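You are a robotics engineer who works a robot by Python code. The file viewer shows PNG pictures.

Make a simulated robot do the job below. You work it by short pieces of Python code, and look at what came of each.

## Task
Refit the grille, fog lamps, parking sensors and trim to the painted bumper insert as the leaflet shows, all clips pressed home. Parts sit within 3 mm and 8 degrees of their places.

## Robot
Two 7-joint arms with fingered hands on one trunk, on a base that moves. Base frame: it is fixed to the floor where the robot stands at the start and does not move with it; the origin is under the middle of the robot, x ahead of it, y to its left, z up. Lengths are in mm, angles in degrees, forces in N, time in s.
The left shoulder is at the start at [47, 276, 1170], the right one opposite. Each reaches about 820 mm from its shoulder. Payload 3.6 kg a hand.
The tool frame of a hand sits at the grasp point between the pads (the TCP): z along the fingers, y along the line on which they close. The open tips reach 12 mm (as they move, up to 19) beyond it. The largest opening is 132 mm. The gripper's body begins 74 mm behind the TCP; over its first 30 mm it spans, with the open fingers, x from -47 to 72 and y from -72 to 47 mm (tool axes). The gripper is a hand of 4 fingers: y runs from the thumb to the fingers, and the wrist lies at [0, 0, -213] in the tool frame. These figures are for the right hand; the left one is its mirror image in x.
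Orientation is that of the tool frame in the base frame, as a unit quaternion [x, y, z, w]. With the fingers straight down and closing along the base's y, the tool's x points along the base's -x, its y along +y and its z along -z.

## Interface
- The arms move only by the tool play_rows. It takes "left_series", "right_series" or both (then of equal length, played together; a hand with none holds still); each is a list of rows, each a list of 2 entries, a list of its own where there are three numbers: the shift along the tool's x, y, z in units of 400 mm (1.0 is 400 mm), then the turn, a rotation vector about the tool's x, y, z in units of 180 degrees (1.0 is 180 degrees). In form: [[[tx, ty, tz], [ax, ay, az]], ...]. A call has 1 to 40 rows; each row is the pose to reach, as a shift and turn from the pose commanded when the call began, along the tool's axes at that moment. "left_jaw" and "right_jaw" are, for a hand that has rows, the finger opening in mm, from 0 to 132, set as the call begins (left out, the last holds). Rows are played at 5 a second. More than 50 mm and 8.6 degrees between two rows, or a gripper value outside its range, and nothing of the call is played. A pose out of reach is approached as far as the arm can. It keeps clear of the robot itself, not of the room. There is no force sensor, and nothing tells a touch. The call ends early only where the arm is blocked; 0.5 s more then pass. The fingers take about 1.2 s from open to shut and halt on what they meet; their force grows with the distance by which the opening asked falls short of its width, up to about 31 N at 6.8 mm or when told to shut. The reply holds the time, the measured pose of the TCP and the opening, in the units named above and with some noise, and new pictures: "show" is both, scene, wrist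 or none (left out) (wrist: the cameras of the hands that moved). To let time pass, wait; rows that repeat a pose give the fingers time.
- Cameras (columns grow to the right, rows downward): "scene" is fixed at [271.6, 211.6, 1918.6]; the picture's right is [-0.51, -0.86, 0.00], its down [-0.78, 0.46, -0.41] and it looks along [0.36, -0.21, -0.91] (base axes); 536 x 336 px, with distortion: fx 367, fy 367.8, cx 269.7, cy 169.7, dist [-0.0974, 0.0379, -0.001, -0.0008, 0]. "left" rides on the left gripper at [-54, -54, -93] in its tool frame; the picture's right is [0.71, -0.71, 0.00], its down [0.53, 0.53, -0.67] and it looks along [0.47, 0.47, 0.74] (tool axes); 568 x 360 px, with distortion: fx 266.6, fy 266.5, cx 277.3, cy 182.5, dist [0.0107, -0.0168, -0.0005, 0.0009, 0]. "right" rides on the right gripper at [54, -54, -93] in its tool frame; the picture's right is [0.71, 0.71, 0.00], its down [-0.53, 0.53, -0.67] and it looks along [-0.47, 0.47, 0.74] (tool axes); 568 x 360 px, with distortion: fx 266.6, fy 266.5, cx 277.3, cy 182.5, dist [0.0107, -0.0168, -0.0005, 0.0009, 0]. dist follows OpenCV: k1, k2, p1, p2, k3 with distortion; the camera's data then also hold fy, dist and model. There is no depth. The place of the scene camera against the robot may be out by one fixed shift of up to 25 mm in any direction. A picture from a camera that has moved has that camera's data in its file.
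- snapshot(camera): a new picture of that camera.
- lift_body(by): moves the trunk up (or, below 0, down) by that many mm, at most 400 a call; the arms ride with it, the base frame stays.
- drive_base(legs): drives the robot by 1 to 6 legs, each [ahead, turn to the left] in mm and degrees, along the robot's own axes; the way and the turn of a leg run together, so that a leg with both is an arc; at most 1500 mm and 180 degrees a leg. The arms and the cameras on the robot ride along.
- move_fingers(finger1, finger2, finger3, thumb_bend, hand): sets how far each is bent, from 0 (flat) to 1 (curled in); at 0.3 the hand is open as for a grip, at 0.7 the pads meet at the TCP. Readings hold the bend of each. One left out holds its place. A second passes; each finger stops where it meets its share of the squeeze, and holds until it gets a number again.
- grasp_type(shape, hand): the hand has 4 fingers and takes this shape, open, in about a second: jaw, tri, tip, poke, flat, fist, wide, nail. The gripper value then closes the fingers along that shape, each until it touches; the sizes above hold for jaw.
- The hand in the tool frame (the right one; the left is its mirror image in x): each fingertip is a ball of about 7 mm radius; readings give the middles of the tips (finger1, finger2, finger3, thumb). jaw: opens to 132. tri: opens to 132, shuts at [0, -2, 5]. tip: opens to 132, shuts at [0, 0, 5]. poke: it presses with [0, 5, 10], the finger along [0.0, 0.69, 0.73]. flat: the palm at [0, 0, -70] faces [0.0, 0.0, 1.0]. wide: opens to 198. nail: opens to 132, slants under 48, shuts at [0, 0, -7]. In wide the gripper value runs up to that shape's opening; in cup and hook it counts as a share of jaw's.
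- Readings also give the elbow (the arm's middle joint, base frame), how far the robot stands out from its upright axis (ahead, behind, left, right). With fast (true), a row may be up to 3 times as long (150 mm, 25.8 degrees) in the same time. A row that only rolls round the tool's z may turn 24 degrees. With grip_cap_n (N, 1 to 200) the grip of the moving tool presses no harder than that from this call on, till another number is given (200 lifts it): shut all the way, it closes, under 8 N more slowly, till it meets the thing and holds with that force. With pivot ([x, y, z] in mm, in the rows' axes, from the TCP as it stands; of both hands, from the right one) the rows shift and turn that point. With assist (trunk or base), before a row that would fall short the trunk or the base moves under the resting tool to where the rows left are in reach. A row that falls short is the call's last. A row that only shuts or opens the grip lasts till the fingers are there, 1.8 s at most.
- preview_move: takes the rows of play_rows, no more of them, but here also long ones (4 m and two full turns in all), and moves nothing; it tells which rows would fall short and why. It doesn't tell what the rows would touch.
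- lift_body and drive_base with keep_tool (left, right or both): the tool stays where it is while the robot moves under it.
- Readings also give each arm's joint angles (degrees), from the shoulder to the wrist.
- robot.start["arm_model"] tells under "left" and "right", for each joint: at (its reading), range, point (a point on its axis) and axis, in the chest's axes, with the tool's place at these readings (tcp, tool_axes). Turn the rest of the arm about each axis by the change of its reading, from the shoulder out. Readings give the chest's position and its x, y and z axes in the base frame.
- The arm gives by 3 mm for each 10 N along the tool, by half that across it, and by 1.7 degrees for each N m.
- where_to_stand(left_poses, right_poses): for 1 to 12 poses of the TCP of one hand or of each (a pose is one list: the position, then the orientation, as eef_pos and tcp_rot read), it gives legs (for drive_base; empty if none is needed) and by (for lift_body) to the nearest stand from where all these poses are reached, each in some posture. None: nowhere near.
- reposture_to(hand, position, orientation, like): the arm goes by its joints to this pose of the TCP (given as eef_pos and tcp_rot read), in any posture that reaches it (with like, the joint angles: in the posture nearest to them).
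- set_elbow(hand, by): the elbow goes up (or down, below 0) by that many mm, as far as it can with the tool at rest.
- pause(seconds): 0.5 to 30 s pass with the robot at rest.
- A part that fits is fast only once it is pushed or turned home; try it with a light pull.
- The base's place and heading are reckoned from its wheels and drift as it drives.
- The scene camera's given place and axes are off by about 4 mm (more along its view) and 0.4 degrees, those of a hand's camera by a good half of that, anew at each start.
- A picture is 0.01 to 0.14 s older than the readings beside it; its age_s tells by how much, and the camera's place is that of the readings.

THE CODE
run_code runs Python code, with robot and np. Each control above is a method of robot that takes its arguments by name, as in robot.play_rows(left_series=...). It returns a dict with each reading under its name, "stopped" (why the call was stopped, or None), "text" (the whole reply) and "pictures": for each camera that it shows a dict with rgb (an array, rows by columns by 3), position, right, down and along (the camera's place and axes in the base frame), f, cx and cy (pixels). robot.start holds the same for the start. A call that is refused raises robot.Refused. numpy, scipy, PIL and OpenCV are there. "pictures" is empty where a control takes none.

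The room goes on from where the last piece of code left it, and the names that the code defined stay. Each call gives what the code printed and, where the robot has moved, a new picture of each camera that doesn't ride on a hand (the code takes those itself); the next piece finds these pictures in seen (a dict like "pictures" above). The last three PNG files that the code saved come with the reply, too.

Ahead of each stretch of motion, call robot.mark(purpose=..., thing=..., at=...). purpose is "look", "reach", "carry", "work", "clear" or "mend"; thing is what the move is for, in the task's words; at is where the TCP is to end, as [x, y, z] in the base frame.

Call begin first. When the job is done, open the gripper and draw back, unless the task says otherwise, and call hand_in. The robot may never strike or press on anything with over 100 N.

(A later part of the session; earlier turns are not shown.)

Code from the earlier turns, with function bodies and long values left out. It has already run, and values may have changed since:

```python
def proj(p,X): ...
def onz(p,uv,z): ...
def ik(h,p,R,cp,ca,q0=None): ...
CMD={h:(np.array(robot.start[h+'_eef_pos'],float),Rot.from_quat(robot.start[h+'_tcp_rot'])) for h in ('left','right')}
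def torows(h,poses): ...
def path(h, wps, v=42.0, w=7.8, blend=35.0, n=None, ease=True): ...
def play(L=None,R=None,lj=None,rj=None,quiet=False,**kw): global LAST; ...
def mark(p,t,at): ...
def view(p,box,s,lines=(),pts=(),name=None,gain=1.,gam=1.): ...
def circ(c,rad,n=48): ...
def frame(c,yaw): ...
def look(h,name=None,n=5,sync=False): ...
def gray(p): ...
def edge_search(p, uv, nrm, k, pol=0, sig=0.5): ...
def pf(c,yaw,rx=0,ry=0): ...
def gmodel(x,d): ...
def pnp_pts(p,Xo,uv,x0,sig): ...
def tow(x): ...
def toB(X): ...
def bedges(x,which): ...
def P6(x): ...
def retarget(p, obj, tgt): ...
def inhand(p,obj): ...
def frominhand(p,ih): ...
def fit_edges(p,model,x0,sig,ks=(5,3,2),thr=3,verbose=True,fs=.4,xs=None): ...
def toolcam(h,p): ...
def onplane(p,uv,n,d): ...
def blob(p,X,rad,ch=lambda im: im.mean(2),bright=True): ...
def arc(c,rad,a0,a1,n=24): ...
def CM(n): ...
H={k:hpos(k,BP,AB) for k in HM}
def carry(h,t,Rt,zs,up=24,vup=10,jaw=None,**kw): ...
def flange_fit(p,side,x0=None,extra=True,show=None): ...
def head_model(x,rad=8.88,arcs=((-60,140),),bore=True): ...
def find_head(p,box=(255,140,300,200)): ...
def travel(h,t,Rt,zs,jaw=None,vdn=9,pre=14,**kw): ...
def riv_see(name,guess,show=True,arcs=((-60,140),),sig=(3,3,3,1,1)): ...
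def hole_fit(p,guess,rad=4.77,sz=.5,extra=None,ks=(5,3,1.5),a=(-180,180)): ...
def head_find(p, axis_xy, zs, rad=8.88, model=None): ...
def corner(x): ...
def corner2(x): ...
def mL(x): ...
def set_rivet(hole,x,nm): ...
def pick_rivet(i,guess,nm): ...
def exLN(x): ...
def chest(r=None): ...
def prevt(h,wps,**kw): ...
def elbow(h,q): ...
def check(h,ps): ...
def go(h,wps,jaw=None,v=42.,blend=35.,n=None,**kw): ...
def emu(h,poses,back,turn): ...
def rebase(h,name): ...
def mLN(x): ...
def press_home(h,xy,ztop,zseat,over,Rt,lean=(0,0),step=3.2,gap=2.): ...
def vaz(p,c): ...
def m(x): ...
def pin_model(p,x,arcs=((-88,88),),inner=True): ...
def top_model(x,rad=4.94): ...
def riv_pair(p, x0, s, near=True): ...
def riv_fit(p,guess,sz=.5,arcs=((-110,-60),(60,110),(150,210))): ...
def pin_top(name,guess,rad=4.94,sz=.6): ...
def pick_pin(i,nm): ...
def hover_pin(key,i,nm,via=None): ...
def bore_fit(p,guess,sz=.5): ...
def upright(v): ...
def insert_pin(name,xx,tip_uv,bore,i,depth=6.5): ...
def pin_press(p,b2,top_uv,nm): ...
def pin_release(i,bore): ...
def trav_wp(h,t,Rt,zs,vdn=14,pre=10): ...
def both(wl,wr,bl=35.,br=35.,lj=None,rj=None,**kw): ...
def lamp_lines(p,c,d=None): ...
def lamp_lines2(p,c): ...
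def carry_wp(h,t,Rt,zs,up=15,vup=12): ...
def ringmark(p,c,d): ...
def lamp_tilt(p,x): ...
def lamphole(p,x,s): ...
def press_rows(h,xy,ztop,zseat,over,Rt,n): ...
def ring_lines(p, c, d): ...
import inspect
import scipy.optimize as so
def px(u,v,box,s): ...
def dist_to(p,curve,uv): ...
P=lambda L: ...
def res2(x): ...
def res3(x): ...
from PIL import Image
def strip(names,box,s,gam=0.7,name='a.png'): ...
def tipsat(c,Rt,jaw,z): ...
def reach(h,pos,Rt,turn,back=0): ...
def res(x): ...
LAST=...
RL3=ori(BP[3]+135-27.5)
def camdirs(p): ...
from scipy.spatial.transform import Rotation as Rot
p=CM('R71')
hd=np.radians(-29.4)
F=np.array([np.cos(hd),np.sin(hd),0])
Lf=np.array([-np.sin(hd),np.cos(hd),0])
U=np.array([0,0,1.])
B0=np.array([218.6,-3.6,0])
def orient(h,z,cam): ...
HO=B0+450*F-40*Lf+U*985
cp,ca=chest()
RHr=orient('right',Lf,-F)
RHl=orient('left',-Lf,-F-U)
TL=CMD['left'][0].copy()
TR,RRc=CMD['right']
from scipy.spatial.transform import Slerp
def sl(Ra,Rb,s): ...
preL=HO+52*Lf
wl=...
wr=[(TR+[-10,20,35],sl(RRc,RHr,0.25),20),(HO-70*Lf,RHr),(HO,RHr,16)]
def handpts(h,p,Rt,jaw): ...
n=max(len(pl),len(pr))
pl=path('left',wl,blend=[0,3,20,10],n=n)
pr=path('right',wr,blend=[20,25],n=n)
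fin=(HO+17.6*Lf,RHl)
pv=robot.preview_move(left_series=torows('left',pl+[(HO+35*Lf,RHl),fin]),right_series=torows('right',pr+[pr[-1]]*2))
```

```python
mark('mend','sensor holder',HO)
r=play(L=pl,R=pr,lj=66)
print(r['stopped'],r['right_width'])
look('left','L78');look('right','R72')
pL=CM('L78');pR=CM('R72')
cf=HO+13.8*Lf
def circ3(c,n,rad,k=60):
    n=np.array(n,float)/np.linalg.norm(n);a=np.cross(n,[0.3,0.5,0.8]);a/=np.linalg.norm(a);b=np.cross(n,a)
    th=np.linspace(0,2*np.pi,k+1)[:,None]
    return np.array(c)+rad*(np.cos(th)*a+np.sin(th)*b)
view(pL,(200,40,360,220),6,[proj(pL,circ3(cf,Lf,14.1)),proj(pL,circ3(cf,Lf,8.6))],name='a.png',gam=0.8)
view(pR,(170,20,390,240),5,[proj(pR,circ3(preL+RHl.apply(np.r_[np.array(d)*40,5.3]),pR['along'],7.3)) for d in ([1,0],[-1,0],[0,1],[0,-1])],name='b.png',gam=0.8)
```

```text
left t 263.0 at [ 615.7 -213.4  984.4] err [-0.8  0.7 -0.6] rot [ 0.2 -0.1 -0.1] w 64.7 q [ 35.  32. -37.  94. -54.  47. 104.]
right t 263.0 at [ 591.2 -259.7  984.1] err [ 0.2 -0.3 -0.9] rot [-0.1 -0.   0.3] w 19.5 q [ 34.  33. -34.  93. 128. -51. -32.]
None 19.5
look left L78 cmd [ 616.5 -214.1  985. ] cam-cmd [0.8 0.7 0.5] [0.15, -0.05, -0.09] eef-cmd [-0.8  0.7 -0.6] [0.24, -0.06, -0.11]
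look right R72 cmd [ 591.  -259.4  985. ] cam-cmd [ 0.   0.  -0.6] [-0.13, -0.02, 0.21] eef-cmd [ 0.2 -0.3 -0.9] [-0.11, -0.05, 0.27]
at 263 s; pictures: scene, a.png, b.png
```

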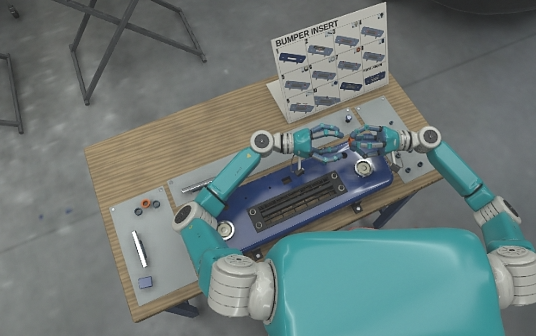

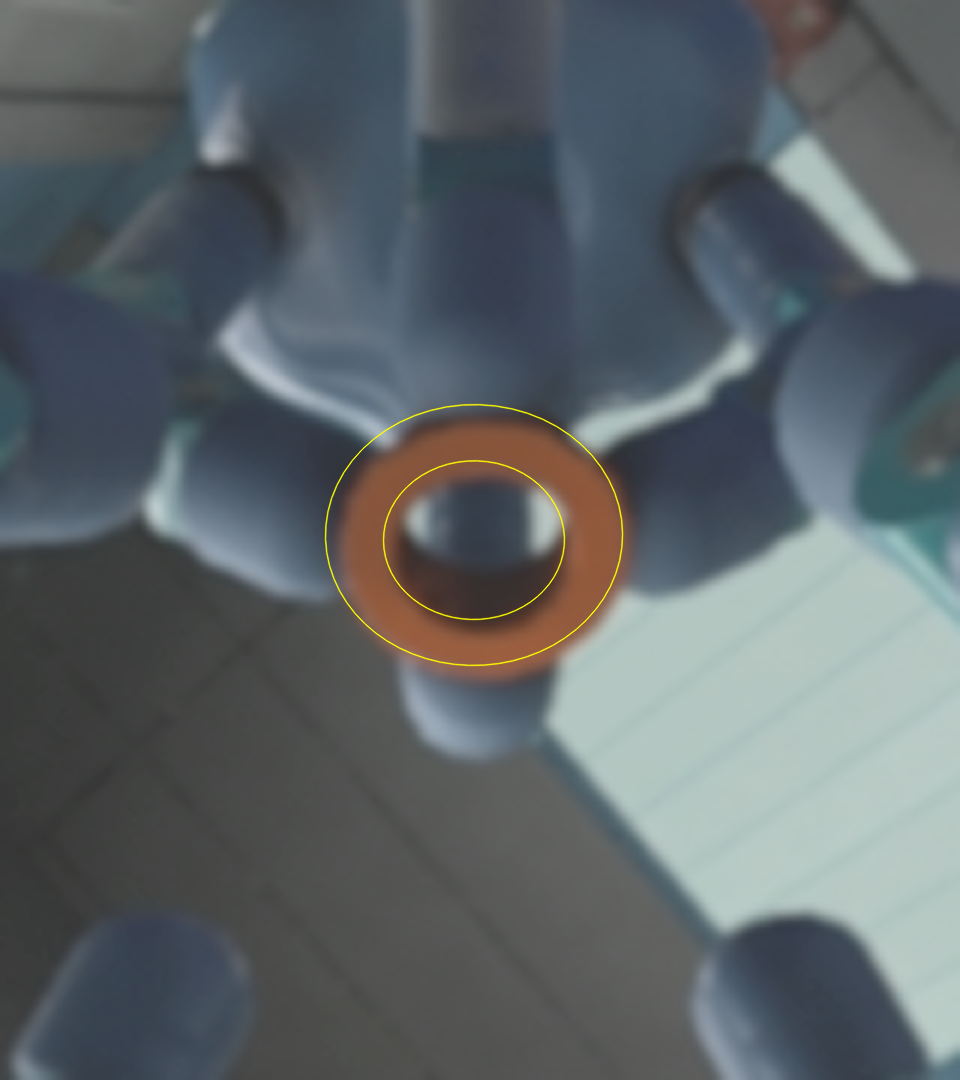

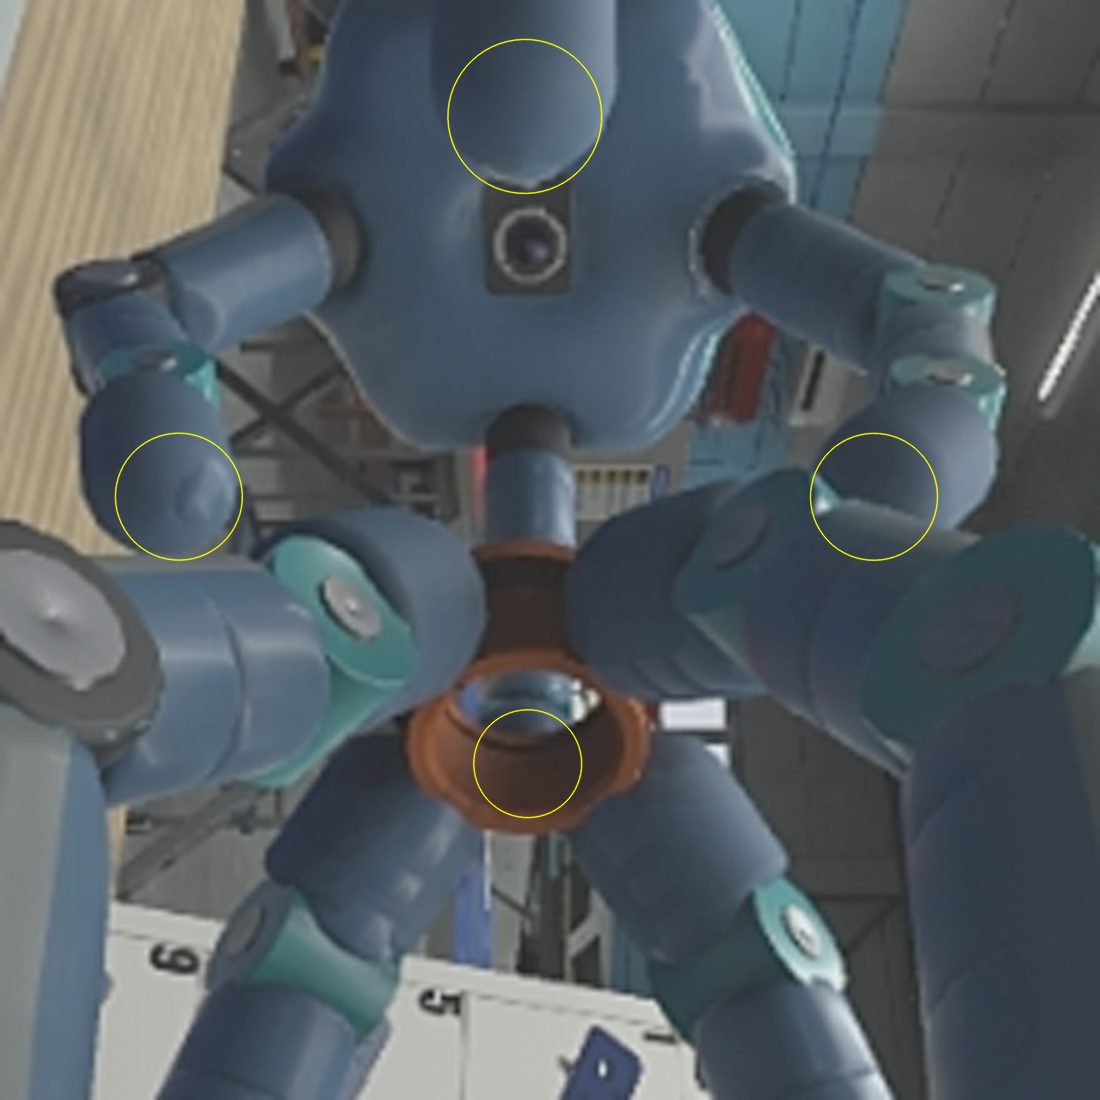

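```python
print(np.array(pL['right'])@F,np.array(pL['right'])@U,np.array(pR['right'])@U)
box=(200,40,360,220);s=6
o=P([(340,550),(632,550),(486,419),(486,683),(383,455),(590,455),(383,645),(588,645)])
def resd(x,pL=pL,o=o):
    c=cf+x[0]*F+x[1]*Lf+x[2]*U
    return np.r_[dist_to(pL,circ3(c,Lf,14.1,200),o),x[2]/0.3]
f=so.least_squares(resd,[0,0,0.]);print(f.x,np.round(f.fun,1))
off=np.clip(f.x,-2,2)
t=HO+(17.6+11)*Lf+off[0]*F+off[2]*U
r=go('left',[(t,RHl,8)],jaw=40)
look('left','L79');look('right','R73')
pL=CM('L79');pR=CM('R73')
cf2=cf+off[0]*F+off[1]*Lf+off[2]*U
view(pL,(220,100,340,220),8,[proj(pL,circ3(cf2,Lf,14.1)),proj(pL,circ3(cf2,Lf,8.6))],name='a.png',gam=0.8)
view(pR,(190,40,370,220),6,[proj(pR,circ3(t+RHl.apply(np.r_[np.array(d)*27,5.3]),pR['along'],7.3)) for d in ([1,0],[-1,0],[0,1],[0,-1])],name='b.png',gam=0.8)
print(r['left_fingertips'])
```

```text
0.7081999222750605 -0.7060096587236765 0.9999960713191405
[ 1.6  1.  -0. ] [-0.5 -0.4  0.3  0.6  0.3  0.3  0.1  0.2 -0.1]
left t 265.1 at [ 606.3 -234.5  984.7] err [-0.2  0.7 -0.3] rot [ 0.3  0.  -0.2] w 38.3 q [ 36.  28. -38.  92. -57.  46. 106.]
look left L79 cmd [ 606.5 -235.2  985. ] cam-cmd [ 1.2 -0.4  1.4] [0.24, -0.12, -0.21] eef-cmd [-0.2  0.7 -0.3] [0.26, 0.02, -0.19]
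look right R73 cmd [ 591.  -259.4  985. ] cam-cmd [-0.1 -0.2 -0.6] [-0.12, -0.02, 0.21] eef-cmd [ 0.2 -0.5 -0.9] [-0.11, -0.05, 0.27]
[[-26.2, 0.1, 5.4], [-0.8, 25.4, 5.2], [26.1, 0.9, 5.1], [1.0, -26.6, 6.0]]
at 265 s; pictures: scene, a.png, b.png
```

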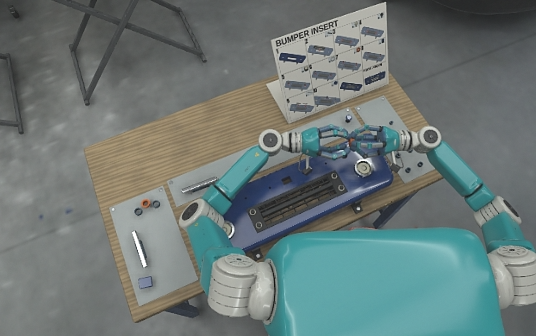

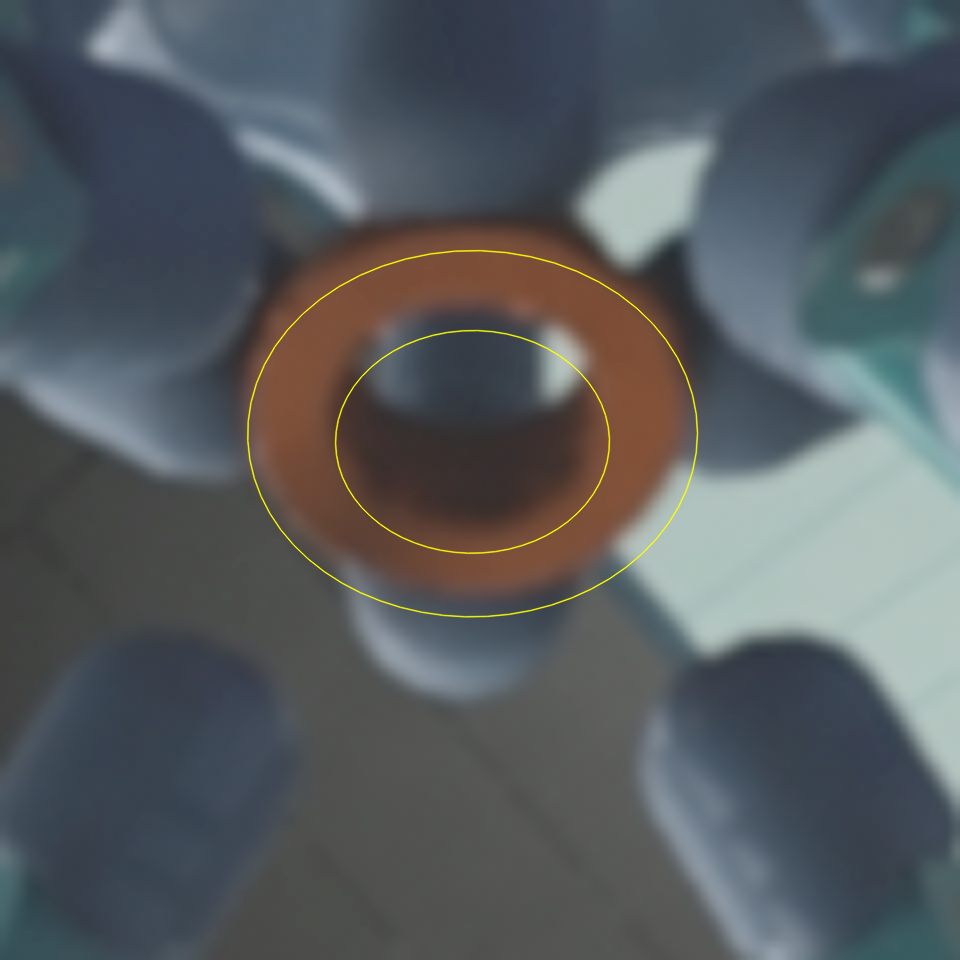

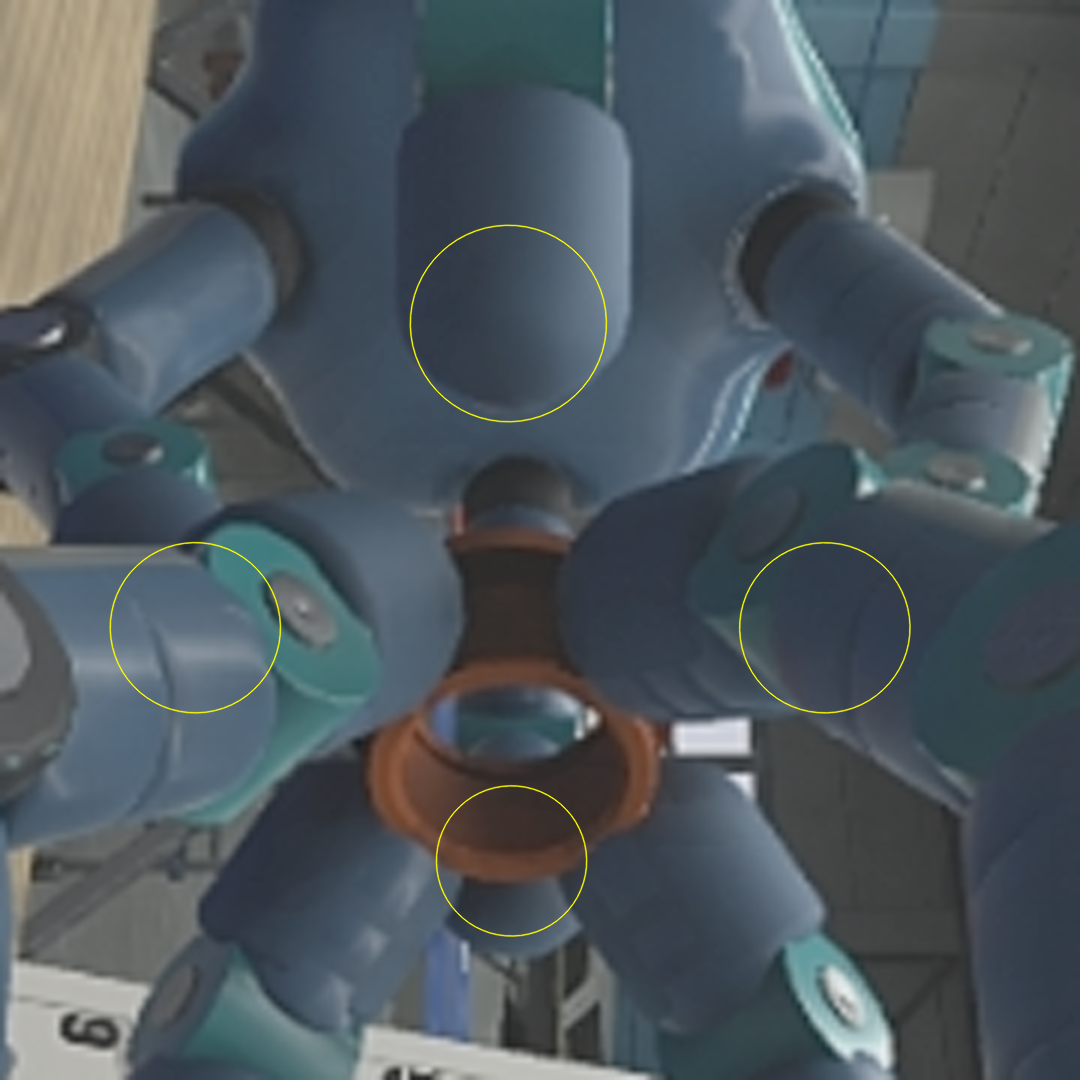

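```python
t=HO+17.5*Lf+0.55*F+0.1*U
r=go('left',[(t,RHl,4)],jaw=35)
look('left','L80');look('right','R74')
pL=CM('L80');pR=CM('R74')
c0=t-3.7*Lf
view(pL,(220,120,340,240),8,[proj(pL,circ3(c0,Lf,14.1)),proj(pL,circ3(c0,Lf,8.6))],name='a.png',gam=0.8)
view(pR,(215,80,335,210),8,[proj(pR,circ3(t+RHl.apply(np.r_[np.array(d)*24.5,5.3]),pR['along'],7.3)) for d in ([1,0],[-1,0],[0,1],[0,-1])],name='b.png',gam=0.8)
print(r['left_fingertips'],r['right_width'])
```

```text
left t 266.4 at [ 600.4 -243.2  984.6] err [ 0.3  1.2 -0.5] rot [ 0.3  0.  -0.2] w 34.3 q [ 37.  28. -38.  92. -58.  44. 106.]
look left L80 cmd [ 600.1 -244.4  985.1] cam-cmd [1.9 0.3 2.7] [0.23, -0.01, -0.16] eef-cmd [ 0.3  1.2 -0.5] [0.26, 0.02, -0.19]
look right R74 cmd [ 591.  -259.4  985. ] cam-cmd [-0.1 -0.3 -0.6] [-0.13, -0.02, 0.2] eef-cmd [ 0.2 -0.5 -0.9] [-0.11, -0.05, 0.27]
[[-24.3, 0.1, 5.2], [-0.1, 23.6, 4.5], [24.4, -0.4, 5.2], [0.3, -24.0, 4.9]] 19.6
at 266 s; pictures: scene, a.png, b.png
```

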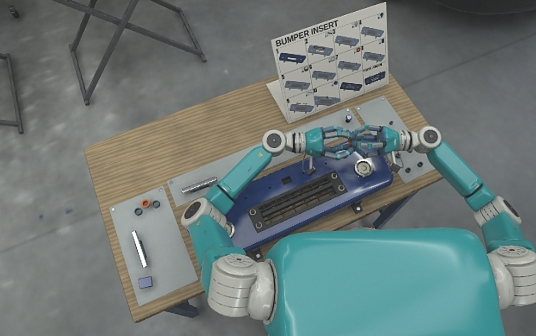

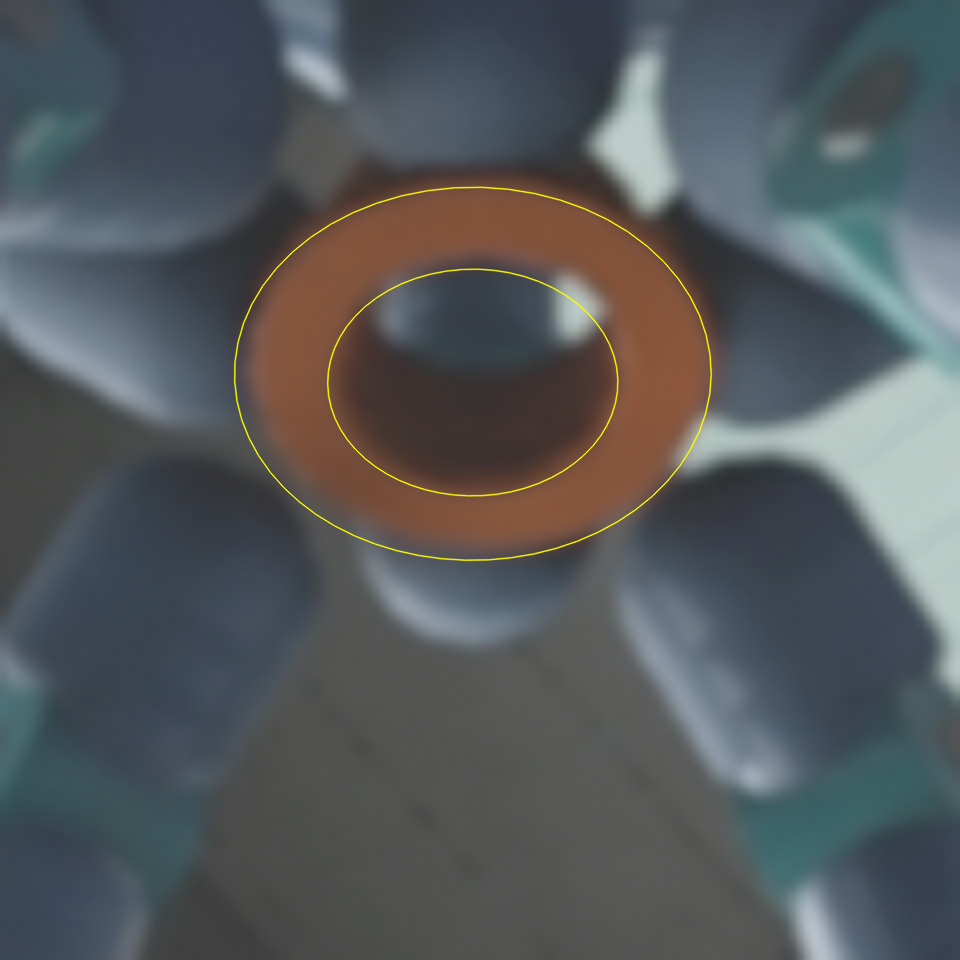

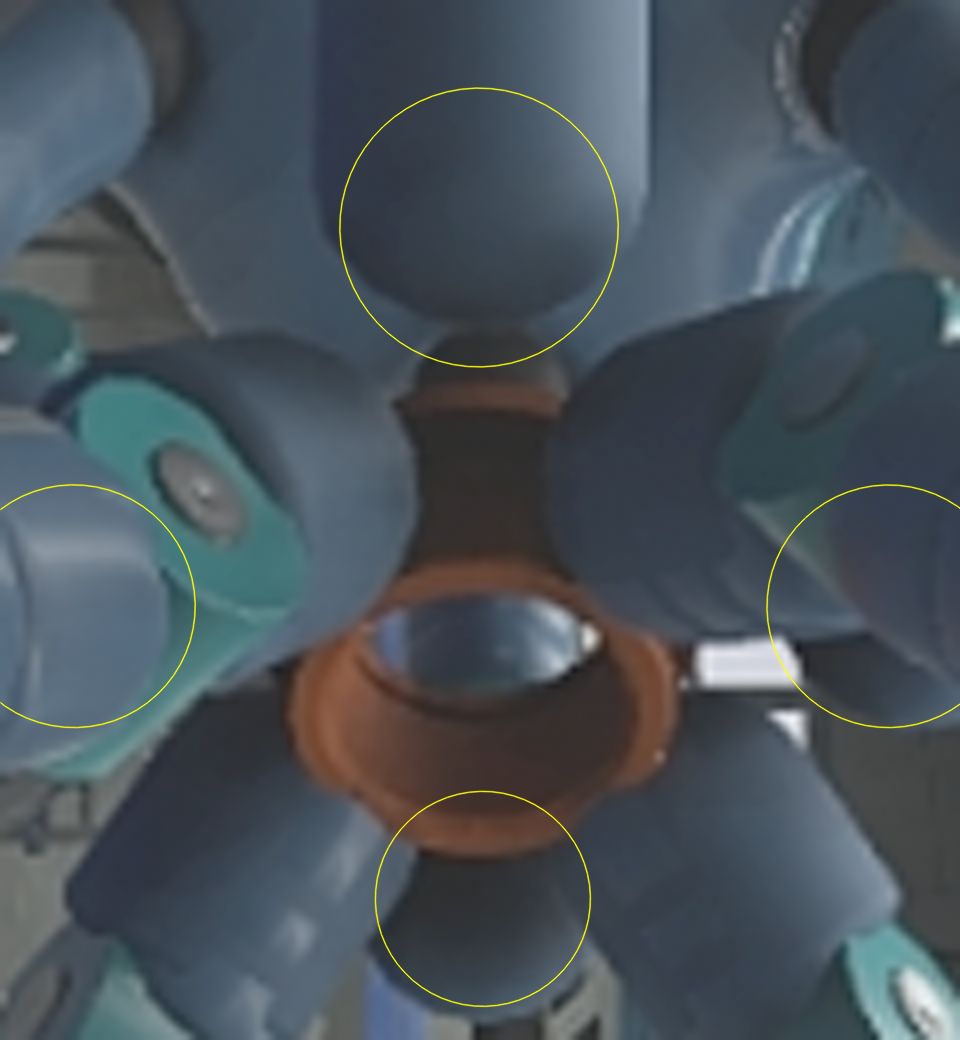

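```python
t=HO+16.1*Lf+0.9*F+0.0*U
r=play(L=[(t,RHl)]*2)
look('left','L81')
r=play(L=[(t,RHl)]*2,lj=22.5,grip_cap_n=8)
print(r['left_fingertips'],r['right_fingertips'],r['right_width'])
look('left','L82');look('right','R75')
strip(['L81','L82'],(230,125,330,225),6,gam=0.8)
strip(['R74','R75'],(230,95,325,205),6,gam=0.7,name='b.png')
```

```text
left t 267.2 at [ 598.  -245.3  985.8] err [-1.7  0.5  0.8] rot [ 0.3  0.  -0.2] w 34.3 q [ 37.  27. -39.  92. -58.  44. 106.]
look left L81 cmd [ 599.7 -245.8  985. ] cam-cmd [0.2 0.2 1.4] [0.27, -0.03, -0.2] eef-cmd [-1.7  0.5  0.8] [0.26, 0.02, -0.19]
left t 268.6 at [ 598.  -245.7  985.8] err [-1.7  0.1  0.8] rot [ 0.3  0.  -0.2] w 26.4 q [ 37.  27. -39.  92. -58.  44. 106.]
[[-18.2, -0.1, 3.5], [-0.6, 18.2, 5.1], [19.0, 0.5, 4.5], [-0.1, -18.0, 4.7]] [[15.2, -0.9, 3.6], [-0.1, 14.2, 5.2], [-15.5, 0.2, 4.9], [-1.0, -15.1, 4.9]] 19.6
look left L82 cmd [ 599.7 -245.8  985. ] cam-cmd [ 0.2 -0.2  1.5] [0.27, -0.04, -0.21] eef-cmd [-1.7  0.1  0.8] [0.26, 0.02, -0.19]
look right R75 cmd [ 591.  -259.4  985. ] cam-cmd [-0.   0.3 -0.5] [-0.13, -0.02, 0.27] eef-cmd [ 0.2  0.1 -0.9] [-0.11, -0.05, 0.27]
at 269 s; pictures: scene, a.png, b.png
```

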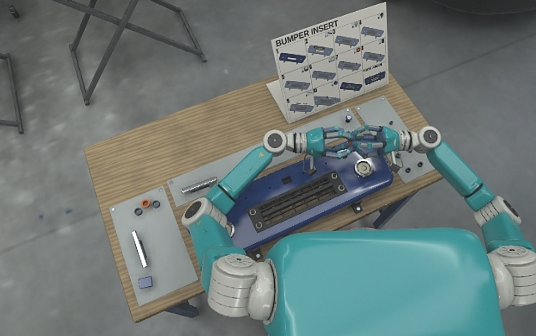

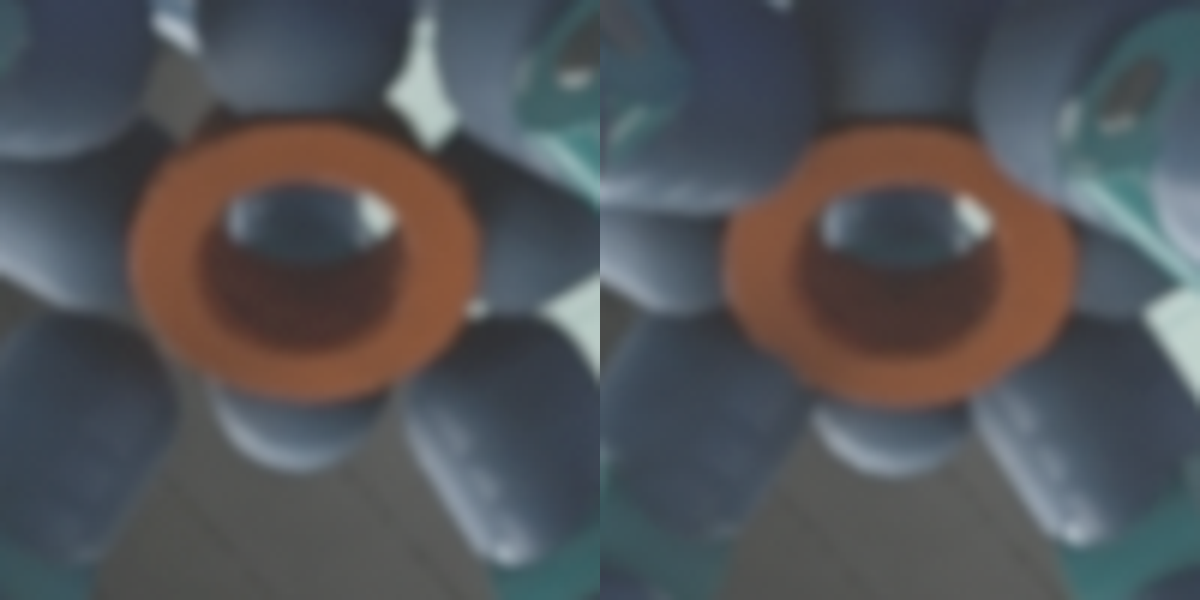

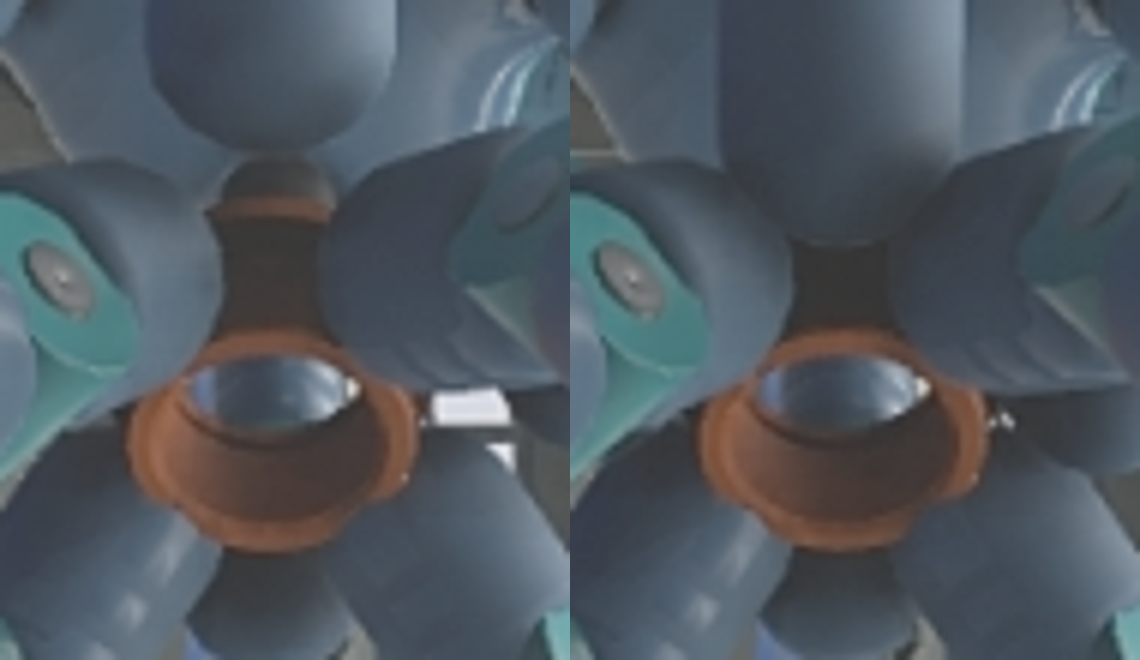

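```python
r=play(R=[(HO,RHr),(HO-2*Lf,RHr),(HO-14*Lf,RHr),(HO-34*Lf,RHr)],rj=40)
print(r['left_width'],r['right_width'],r['left_fingertips'])
look('left','L83');look('right','R76')
strip(['L82','L83'],(230,125,330,225),6,gam=0.8)
view(CM('R76'),(215,50,335,180),8,[],name='b.png',gam=0.7)
```

```text
right t 270.6 at [ 573.5 -289.7  985.6] err [-0.8 -0.7  0.6] rot [-0.2 -0.1  0.2] w 40.4 q [ 32.  37. -32.  93. 131. -54. -34.]
26.6 40.4 [[-18.2, -0.1, 3.5], [-0.5, 16.8, 3.6], [16.6, -0.1, 4.5], [0.3, -18.0, 4.2]]
look left L83 cmd [ 599.7 -245.8  985. ] cam-cmd [0.3 0.3 1.4] [0.26, -0.03, -0.19] eef-cmd [-1.6  0.6  0.8] [0.24, -0.06, -0.11]
look right R76 cmd [ 574.3 -289.   985. ] cam-cmd [1.7 0.4 0.2] [-0.03, 0.01, 0.18] eef-cmd [-0.8 -0.7  0.6] [-0.16, -0.11, 0.19]
at 271 s; pictures: scene, a.png, b.png
```

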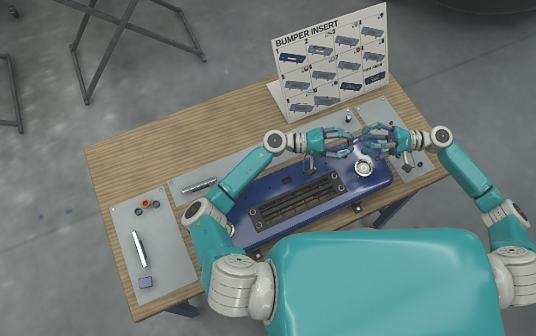

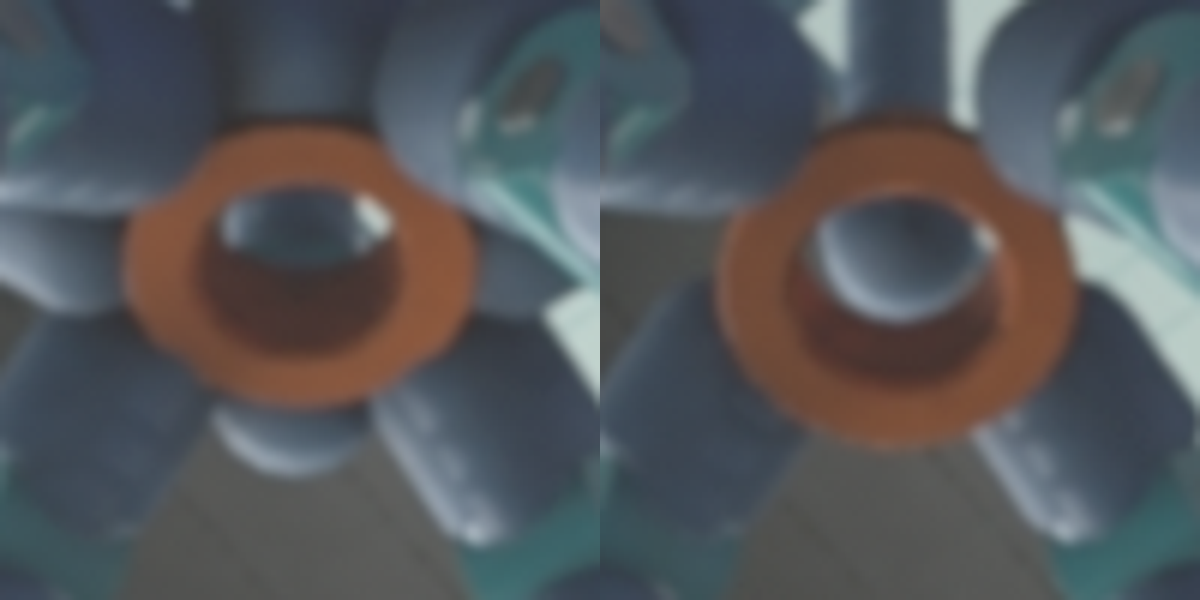

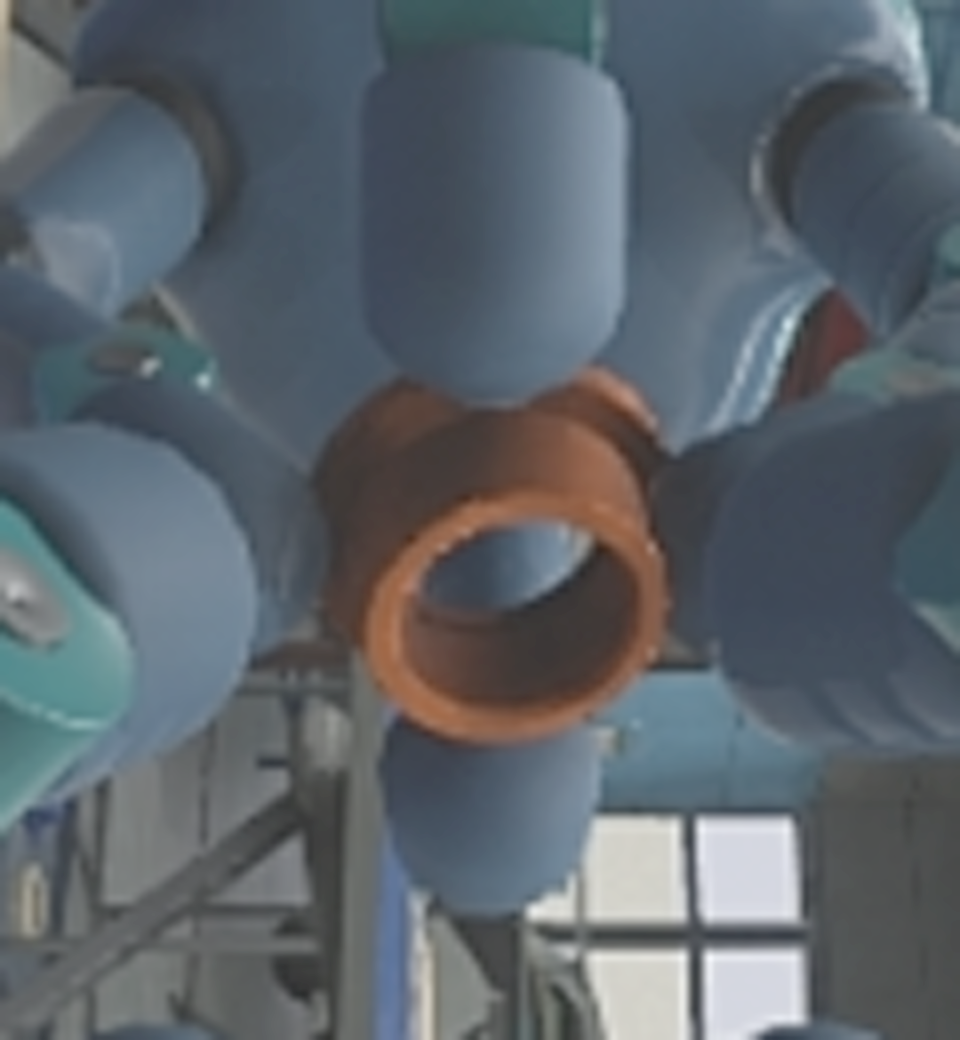

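```python
pL=CM('L83');pR=CM('R76');TLc,RLc=CMD['left']
def hold_model(x,T,Rt):
    # x: flange outer-face centre (tool frame) + tilt about tool x,y
    c=T+Rt.apply(x[:3]); n=Rt.apply(Rot.from_rotvec(np.radians([x[3],x[4],0])).apply([0,0,1.]))
    return c,n
box=(230,125,330,225);s=6
oL=P([(117,285),(479,280),(295,448),(295,122),(170,400),(425,395)])
iL=P([(183,290),(408,285),(295,388),(300,188)])
box=(215,50,335,180);s=8
eR=P([(365,640),(668,595),(500,745),(530,494),(410,715),(620,690),(415,545),(630,520)])
iR=P([(403,635),(637,598),(505,712),(535,520)])
fR=P([(313,500),(350,420),(600,368),(650,415)])
def resh(x):
    c,n=hold_model(x,TLc,RLc); d=x[5:8]
    return np.r_[dist_to(pL,circ3(c,n,14.0,200),oL),dist_to(pL,circ3(c,n,8.6,200),iL),
      dist_to(pR,circ3(c+d+12.3*n,n,10.9,200),eR),dist_to(pR,circ3(c+d+12.3*n,n,8.6,200),iR),dist_to(pR,circ3(c+d+1*n,n,14.1,200),fR),d/1.0,x[0]/0.7,x[1]/0.7]
f=so.least_squares(resh,[0,0,2,0,0,0,0,0.]);print(f.x,np.round(f.fun,1))
c,n=hold_model(f.x,TLc,RLc)
nt=RLc.inv().apply(n);print('axis in tool',nt.round(3),np.degrees(np.arccos(nt[2])))
for tip in r['left_fingertips']:
    v=np.array(tip)-f.x[:3]; a=v@nt; print('tip axial from face',round(a,1),'radial',round(np.linalg.norm(v-a*nt),1))
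```

```text
[ -0.2  -0.4  -0.7 -10.8   8.6  -0.3   1.3   0.8] [ 0.6 -0.2 -0.1  0.3  0.5  0.3 -0.2 -0.   0.3 -0.1  0.2 -0.5  0.4 -0.2 -0.3 -0.6 -0.4 -0.2 -0.5 -0.3 -0.8  0.2 -1.1  0.2  0.6 -0.1 -0.3  1.3  0.8 -0.2 -0.5]
axis in tool [0.1 0.2 1. ] 13.766285534100946
tip axial from face 1.5 radial 18.5
tip axial from face 7.3 radial 16.1
tip axial from face 7.6 radial 15.8
tip axial from face 1.6 radial 18.2
at 271 s; pictures: none, as the robot has not moved
```

```python
HM=f.x.copy()
RLd=orient('left',-U,-F+Lf); RRd=orient('right',-U,-F)
SR=np.array([611.,-267.5,859.5])
c,n=hold_model(HM,np.zeros(3),RLd); endoff=c+12.3*n; print(endoff)
tl=np.r_[SR[:2]-endoff[:2],893.]
TR=CMD['right'][0].copy()
wl=[(TLc+[0,0,-2],sl(RHl,RLd,0.3),10),(np.r_[(TLc[:2]+tl[:2])/2,960],sl(RHl,RLd,0.8),14),(tl+[0,0,25],RLd,16),(tl,RLd,10)]
tw=np.array([642.,-484.,905.])
wr=[(TR-50*Lf+8*F,sl(RHr,RRd,0.12),28),(tw+[-10,15,45],sl(RHr,RRd,0.75),24),(tw,RRd,9)]
pl=path('left',wl,w=6.5,blend=[10,15,10]); pr=path('right',wr,blend=[20,20]);n_=max(len(pl),len(pr))
pl=path('left',wl,w=6.5,blend=[10,15,10],n=n_); pr=path('right',wr,blend=[20,20],n=n_)
def clr(pl,pr,jl,jr):
    out=[]
    for a,b in zip(pl,pr):
        A,ra=handpts('left',a[0],a[1],jl);Bq,rb=handpts('right',b[0],b[1],jr)
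        d=np.linalg.norm(A[:,None]-Bq[None],axis=2)-ra[:,None]-rb[None]
        out.append((round(d.min()),round((A[:,2]-ra).min()),round((Bq[:,2]-rb).min())))
    return out
o_=clr(pl,pr,22,40);print(o_)
pv=robot.preview_move(left_series=torows('left',pl+[(tl-[0,0,26],RLd)]),right_series=torows('right',pr+[pr[-1]]))
print(pv['text'][:200])
if 'every row' in pv['text'] and min(x[0] for x in o_)>15:
    mark('carry','sensor holder',tl-[0,0,21])
    r=play(L=pl,R=pr)
    look('left','L84')
    p=CM('L84')
    c,n=hold_model(HM,*CMD['left'])
    view(p,(225,80,335,215),7,[proj(p,l) for l in (circ(SR,11.5),circ3(c,n,14.),circ3(c,n,8.6))],name='a.png',gam=0.7)
```

```text
[  0.5  -2.5 -11.2]
[(37, 911, 934), (55, 922, 938), (69, 931, 940), (75, 936, 941), (84, 941, 942), (93, 944, 941), (101, 947, 940), (107, 947, 938), (114, 947, 935), (118, 945, 933), (122, 943, 930), (119, 940, 925), (111, 929, 919), (105, 917, 913), (100, 904, 907), (101, 894, 901), (102, 885, 895), (103, 880, 892)]
every row is in reach
left fingertips at the last pose, as now bent (base frame): [[594.0, -256.0, 863.0], [601.0, -279.0, 863.0], [625.0, -273.0, 863.0], [619.0, -249.0, 863.0]]
right fingertips at t
left t 274.8 at [ 611.3 -264.4  893.9] err [0.8 0.6 0.9] rot [0.3 0.1 0.2] w 26.6 q [ 90.  13. -84.  68. -88.  78. 163.]
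right t 274.8 at [ 643.1 -484.7  903.9] err [ 1.1 -0.7 -1.1] rot [ 0.2 -0.1  0.2] w 40.4 q [ 80.  32. -72.  50.  86. -84. -12.]
look left L84 cmd [ 610.5 -265.   893. ] cam-cmd [0.1 1.4 2.5] [0.2, 0.07, 0.19] eef-cmd [0.8 0.6 0.9] [0.25, 0.05, 0.22]
at 275 s; pictures: scene, a.png
```

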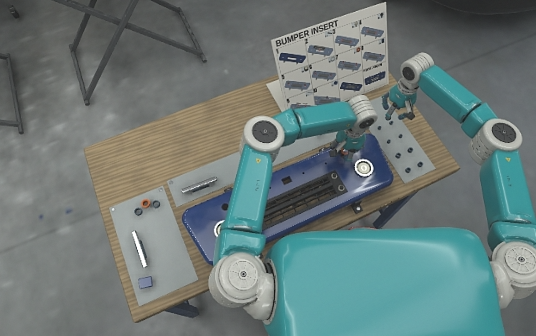

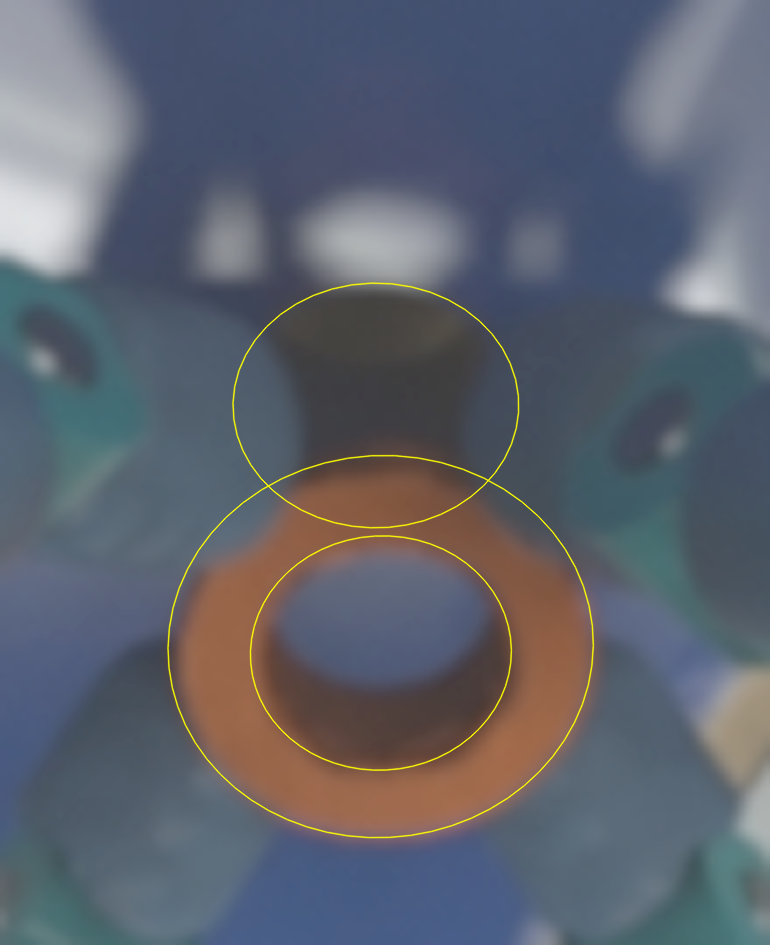

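```python
strip(['L83','L84'],(235,130,325,215),7,gam=0.7)
a=np.asarray(p['rgb']).astype(float)
crop=a[105:150,250:310]
im=np.clip((crop-15)*3.2,0,255).astype('uint8')
Image.fromarray(im).resize((60*16,45*16),Image.BICUBIC).save('b.png')
dH=SR-H['sensR']
view(p,(0,0,568,360),2,[proj(p,circ(H[k]+dH,rr)) for k,rr in (('tR1',3.1),('tR2',3.1),('sensR',11.5))]+[proj(p,circ(np.array([540,-289.7,870.5]),29.6))],name='c.png',gam=0.7)
```

```text
at 275 s; pictures: a.png, b.png, c.png
```

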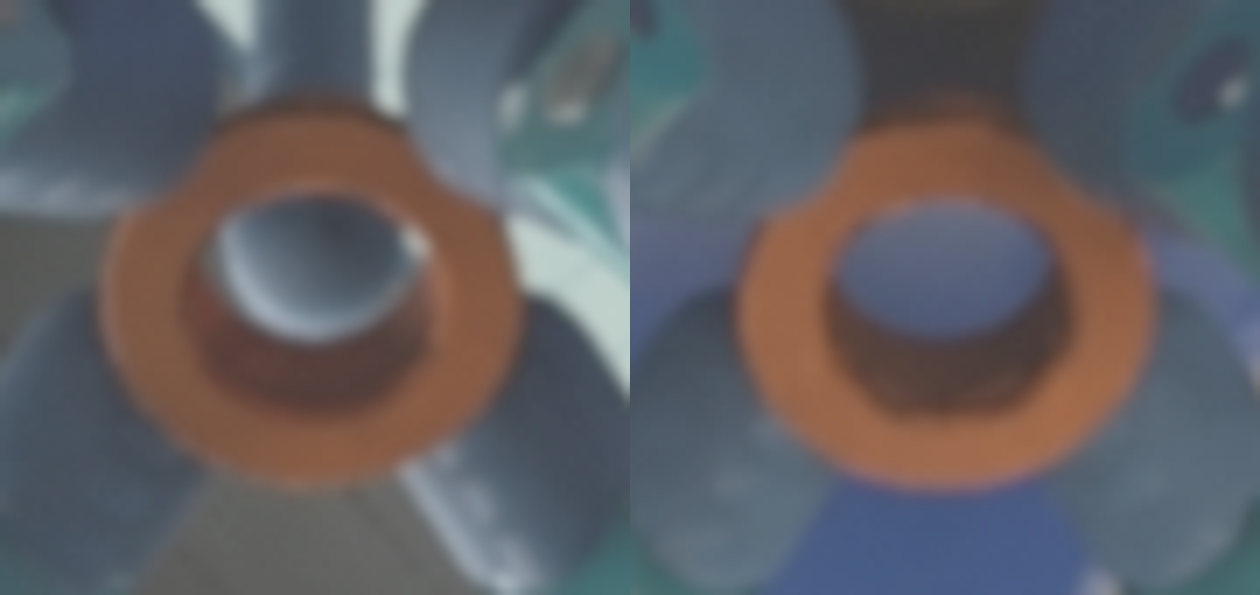

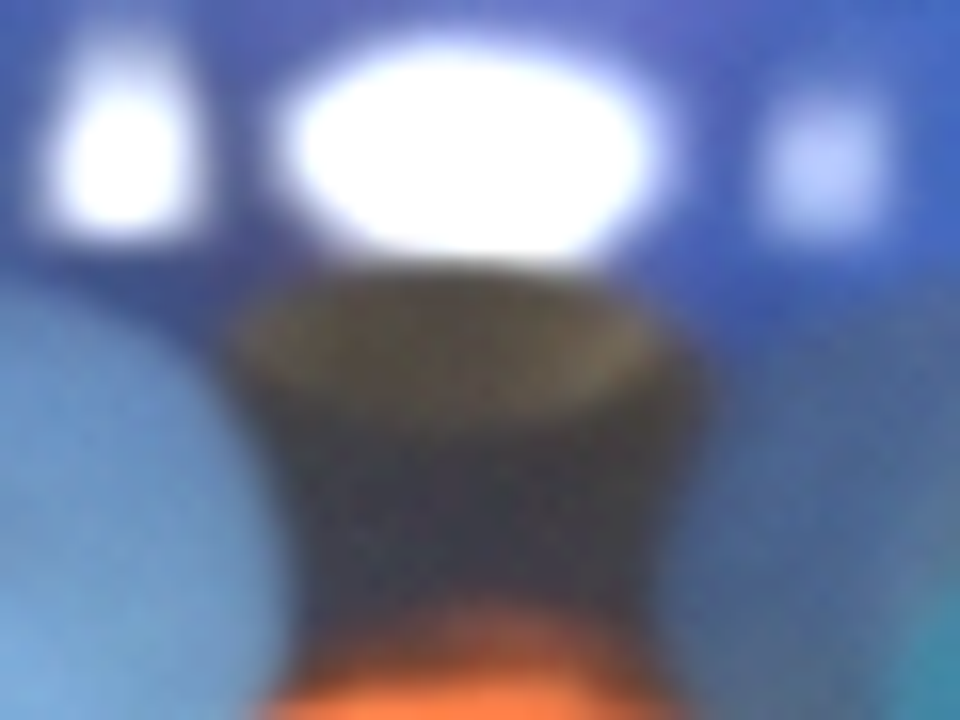

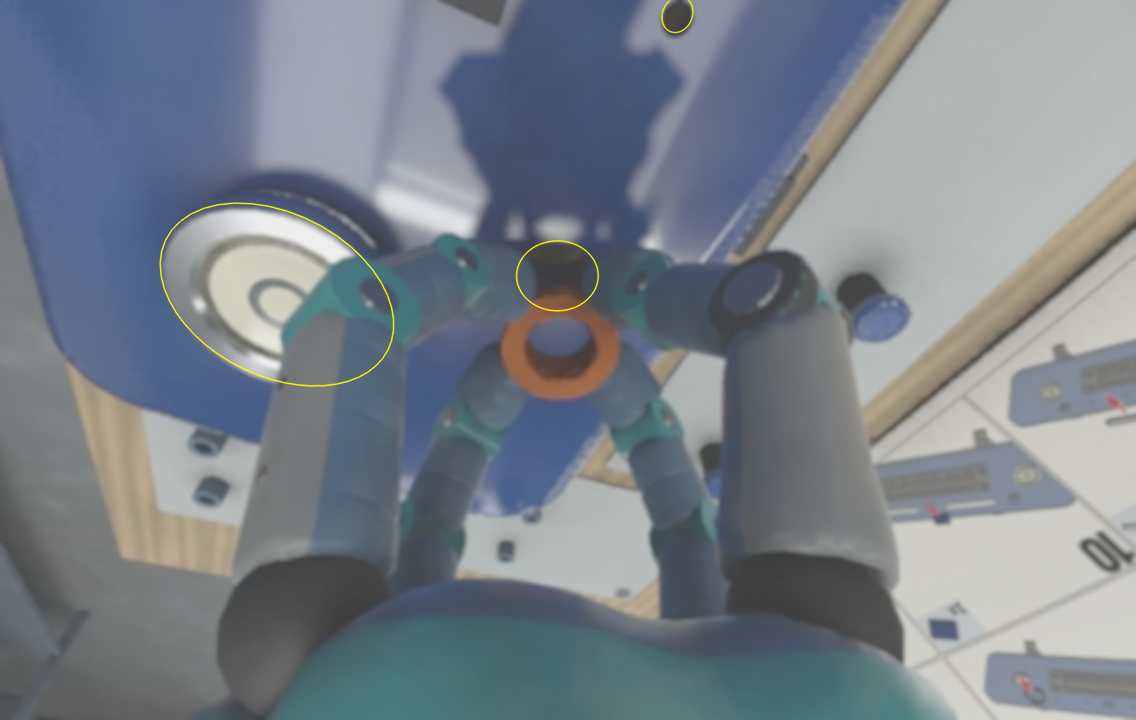

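```python
def blobc(p,uv,rad=9):
    a=np.asarray(p['rgb']).astype(float).mean(2);u0,v0=int(round(uv[0])),int(round(uv[1]))
    ys,xs=np.mgrid[max(v0-rad,0):v0+rad+1,u0-rad:u0+rad+1];w=a[ys,xs]
    thr=(w.min()+np.median(np.r_[w[-1],w[:,0],w[:,-1]]))/2;m=w<thr
    return np.array([xs[m].mean(),ys[m].mean()]),m.sum()
uv=proj(p,np.array([H['tR2']+dH]))[0];bc,ar=blobc(p,uv,11);print(uv,bc,ar)
e=onz(p,np.array([bc]),859.5)[0]-(H['tR2']+dH);print(e)
rt,al=camdirs(p)
print(e[:2]@rt,e[:2]@al)
SRc=SR[:2]+al*np.clip(0.5*(e[:2]@al)+0.2,-0.6,0.6)-0.1*rt
t=np.r_[SRc,875.5]
r=go('left',[(t+[0,0,5],RLd,8),(t,RLd,3)],blend=2)
look('left','L85')
r=play(L=[(t,RLd)]*2,lj=17.5,grip_cap_n=8)
print(r['left_fingertips'])
look('left','L86')
strip(['L85','L86'],(232,115,328,220),6,gam=0.7)
```

```text
[338.2   7. ] [338.2   8.8] 225
[ 0.3 -0.6  0. ]
0.09675750821627488 0.6186124704534596
left t 276.2 at [ 610.7 -268.   875.5] err [-0.3  0.   0. ] rot [0.3 0.1 0.2] w 26.5 q [ 88.  11. -86.  66. -89.  77. 162.]
look left L85 cmd [ 611.  -268.   875.5] cam-cmd [0.8 1.4 1.7] [0.22, 0.11, 0.22] eef-cmd [-0.3  0.   0. ] [0.25, 0.05, 0.22]
left t 277.1 at [ 610.7 -268.   875.7] err [-0.3  0.   0.2] rot [0.3 0.1 0.2] w 26.5 q [ 88.  11. -86.  66. -89.  77. 162.]
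[[-16.5, 0.7, 4.3], [-0.5, 16.8, 3.6], [17.7, 0.4, 4.5], [0.3, -18.0, 4.2]]
look left L86 cmd [ 611.  -268.   875.5] cam-cmd [0.8 1.4 1.9] [0.21, 0.12, 0.23] eef-cmd [-0.3  0.   0.2] [0.25, 0.05, 0.22]
at 277 s; pictures: scene, a.png
```

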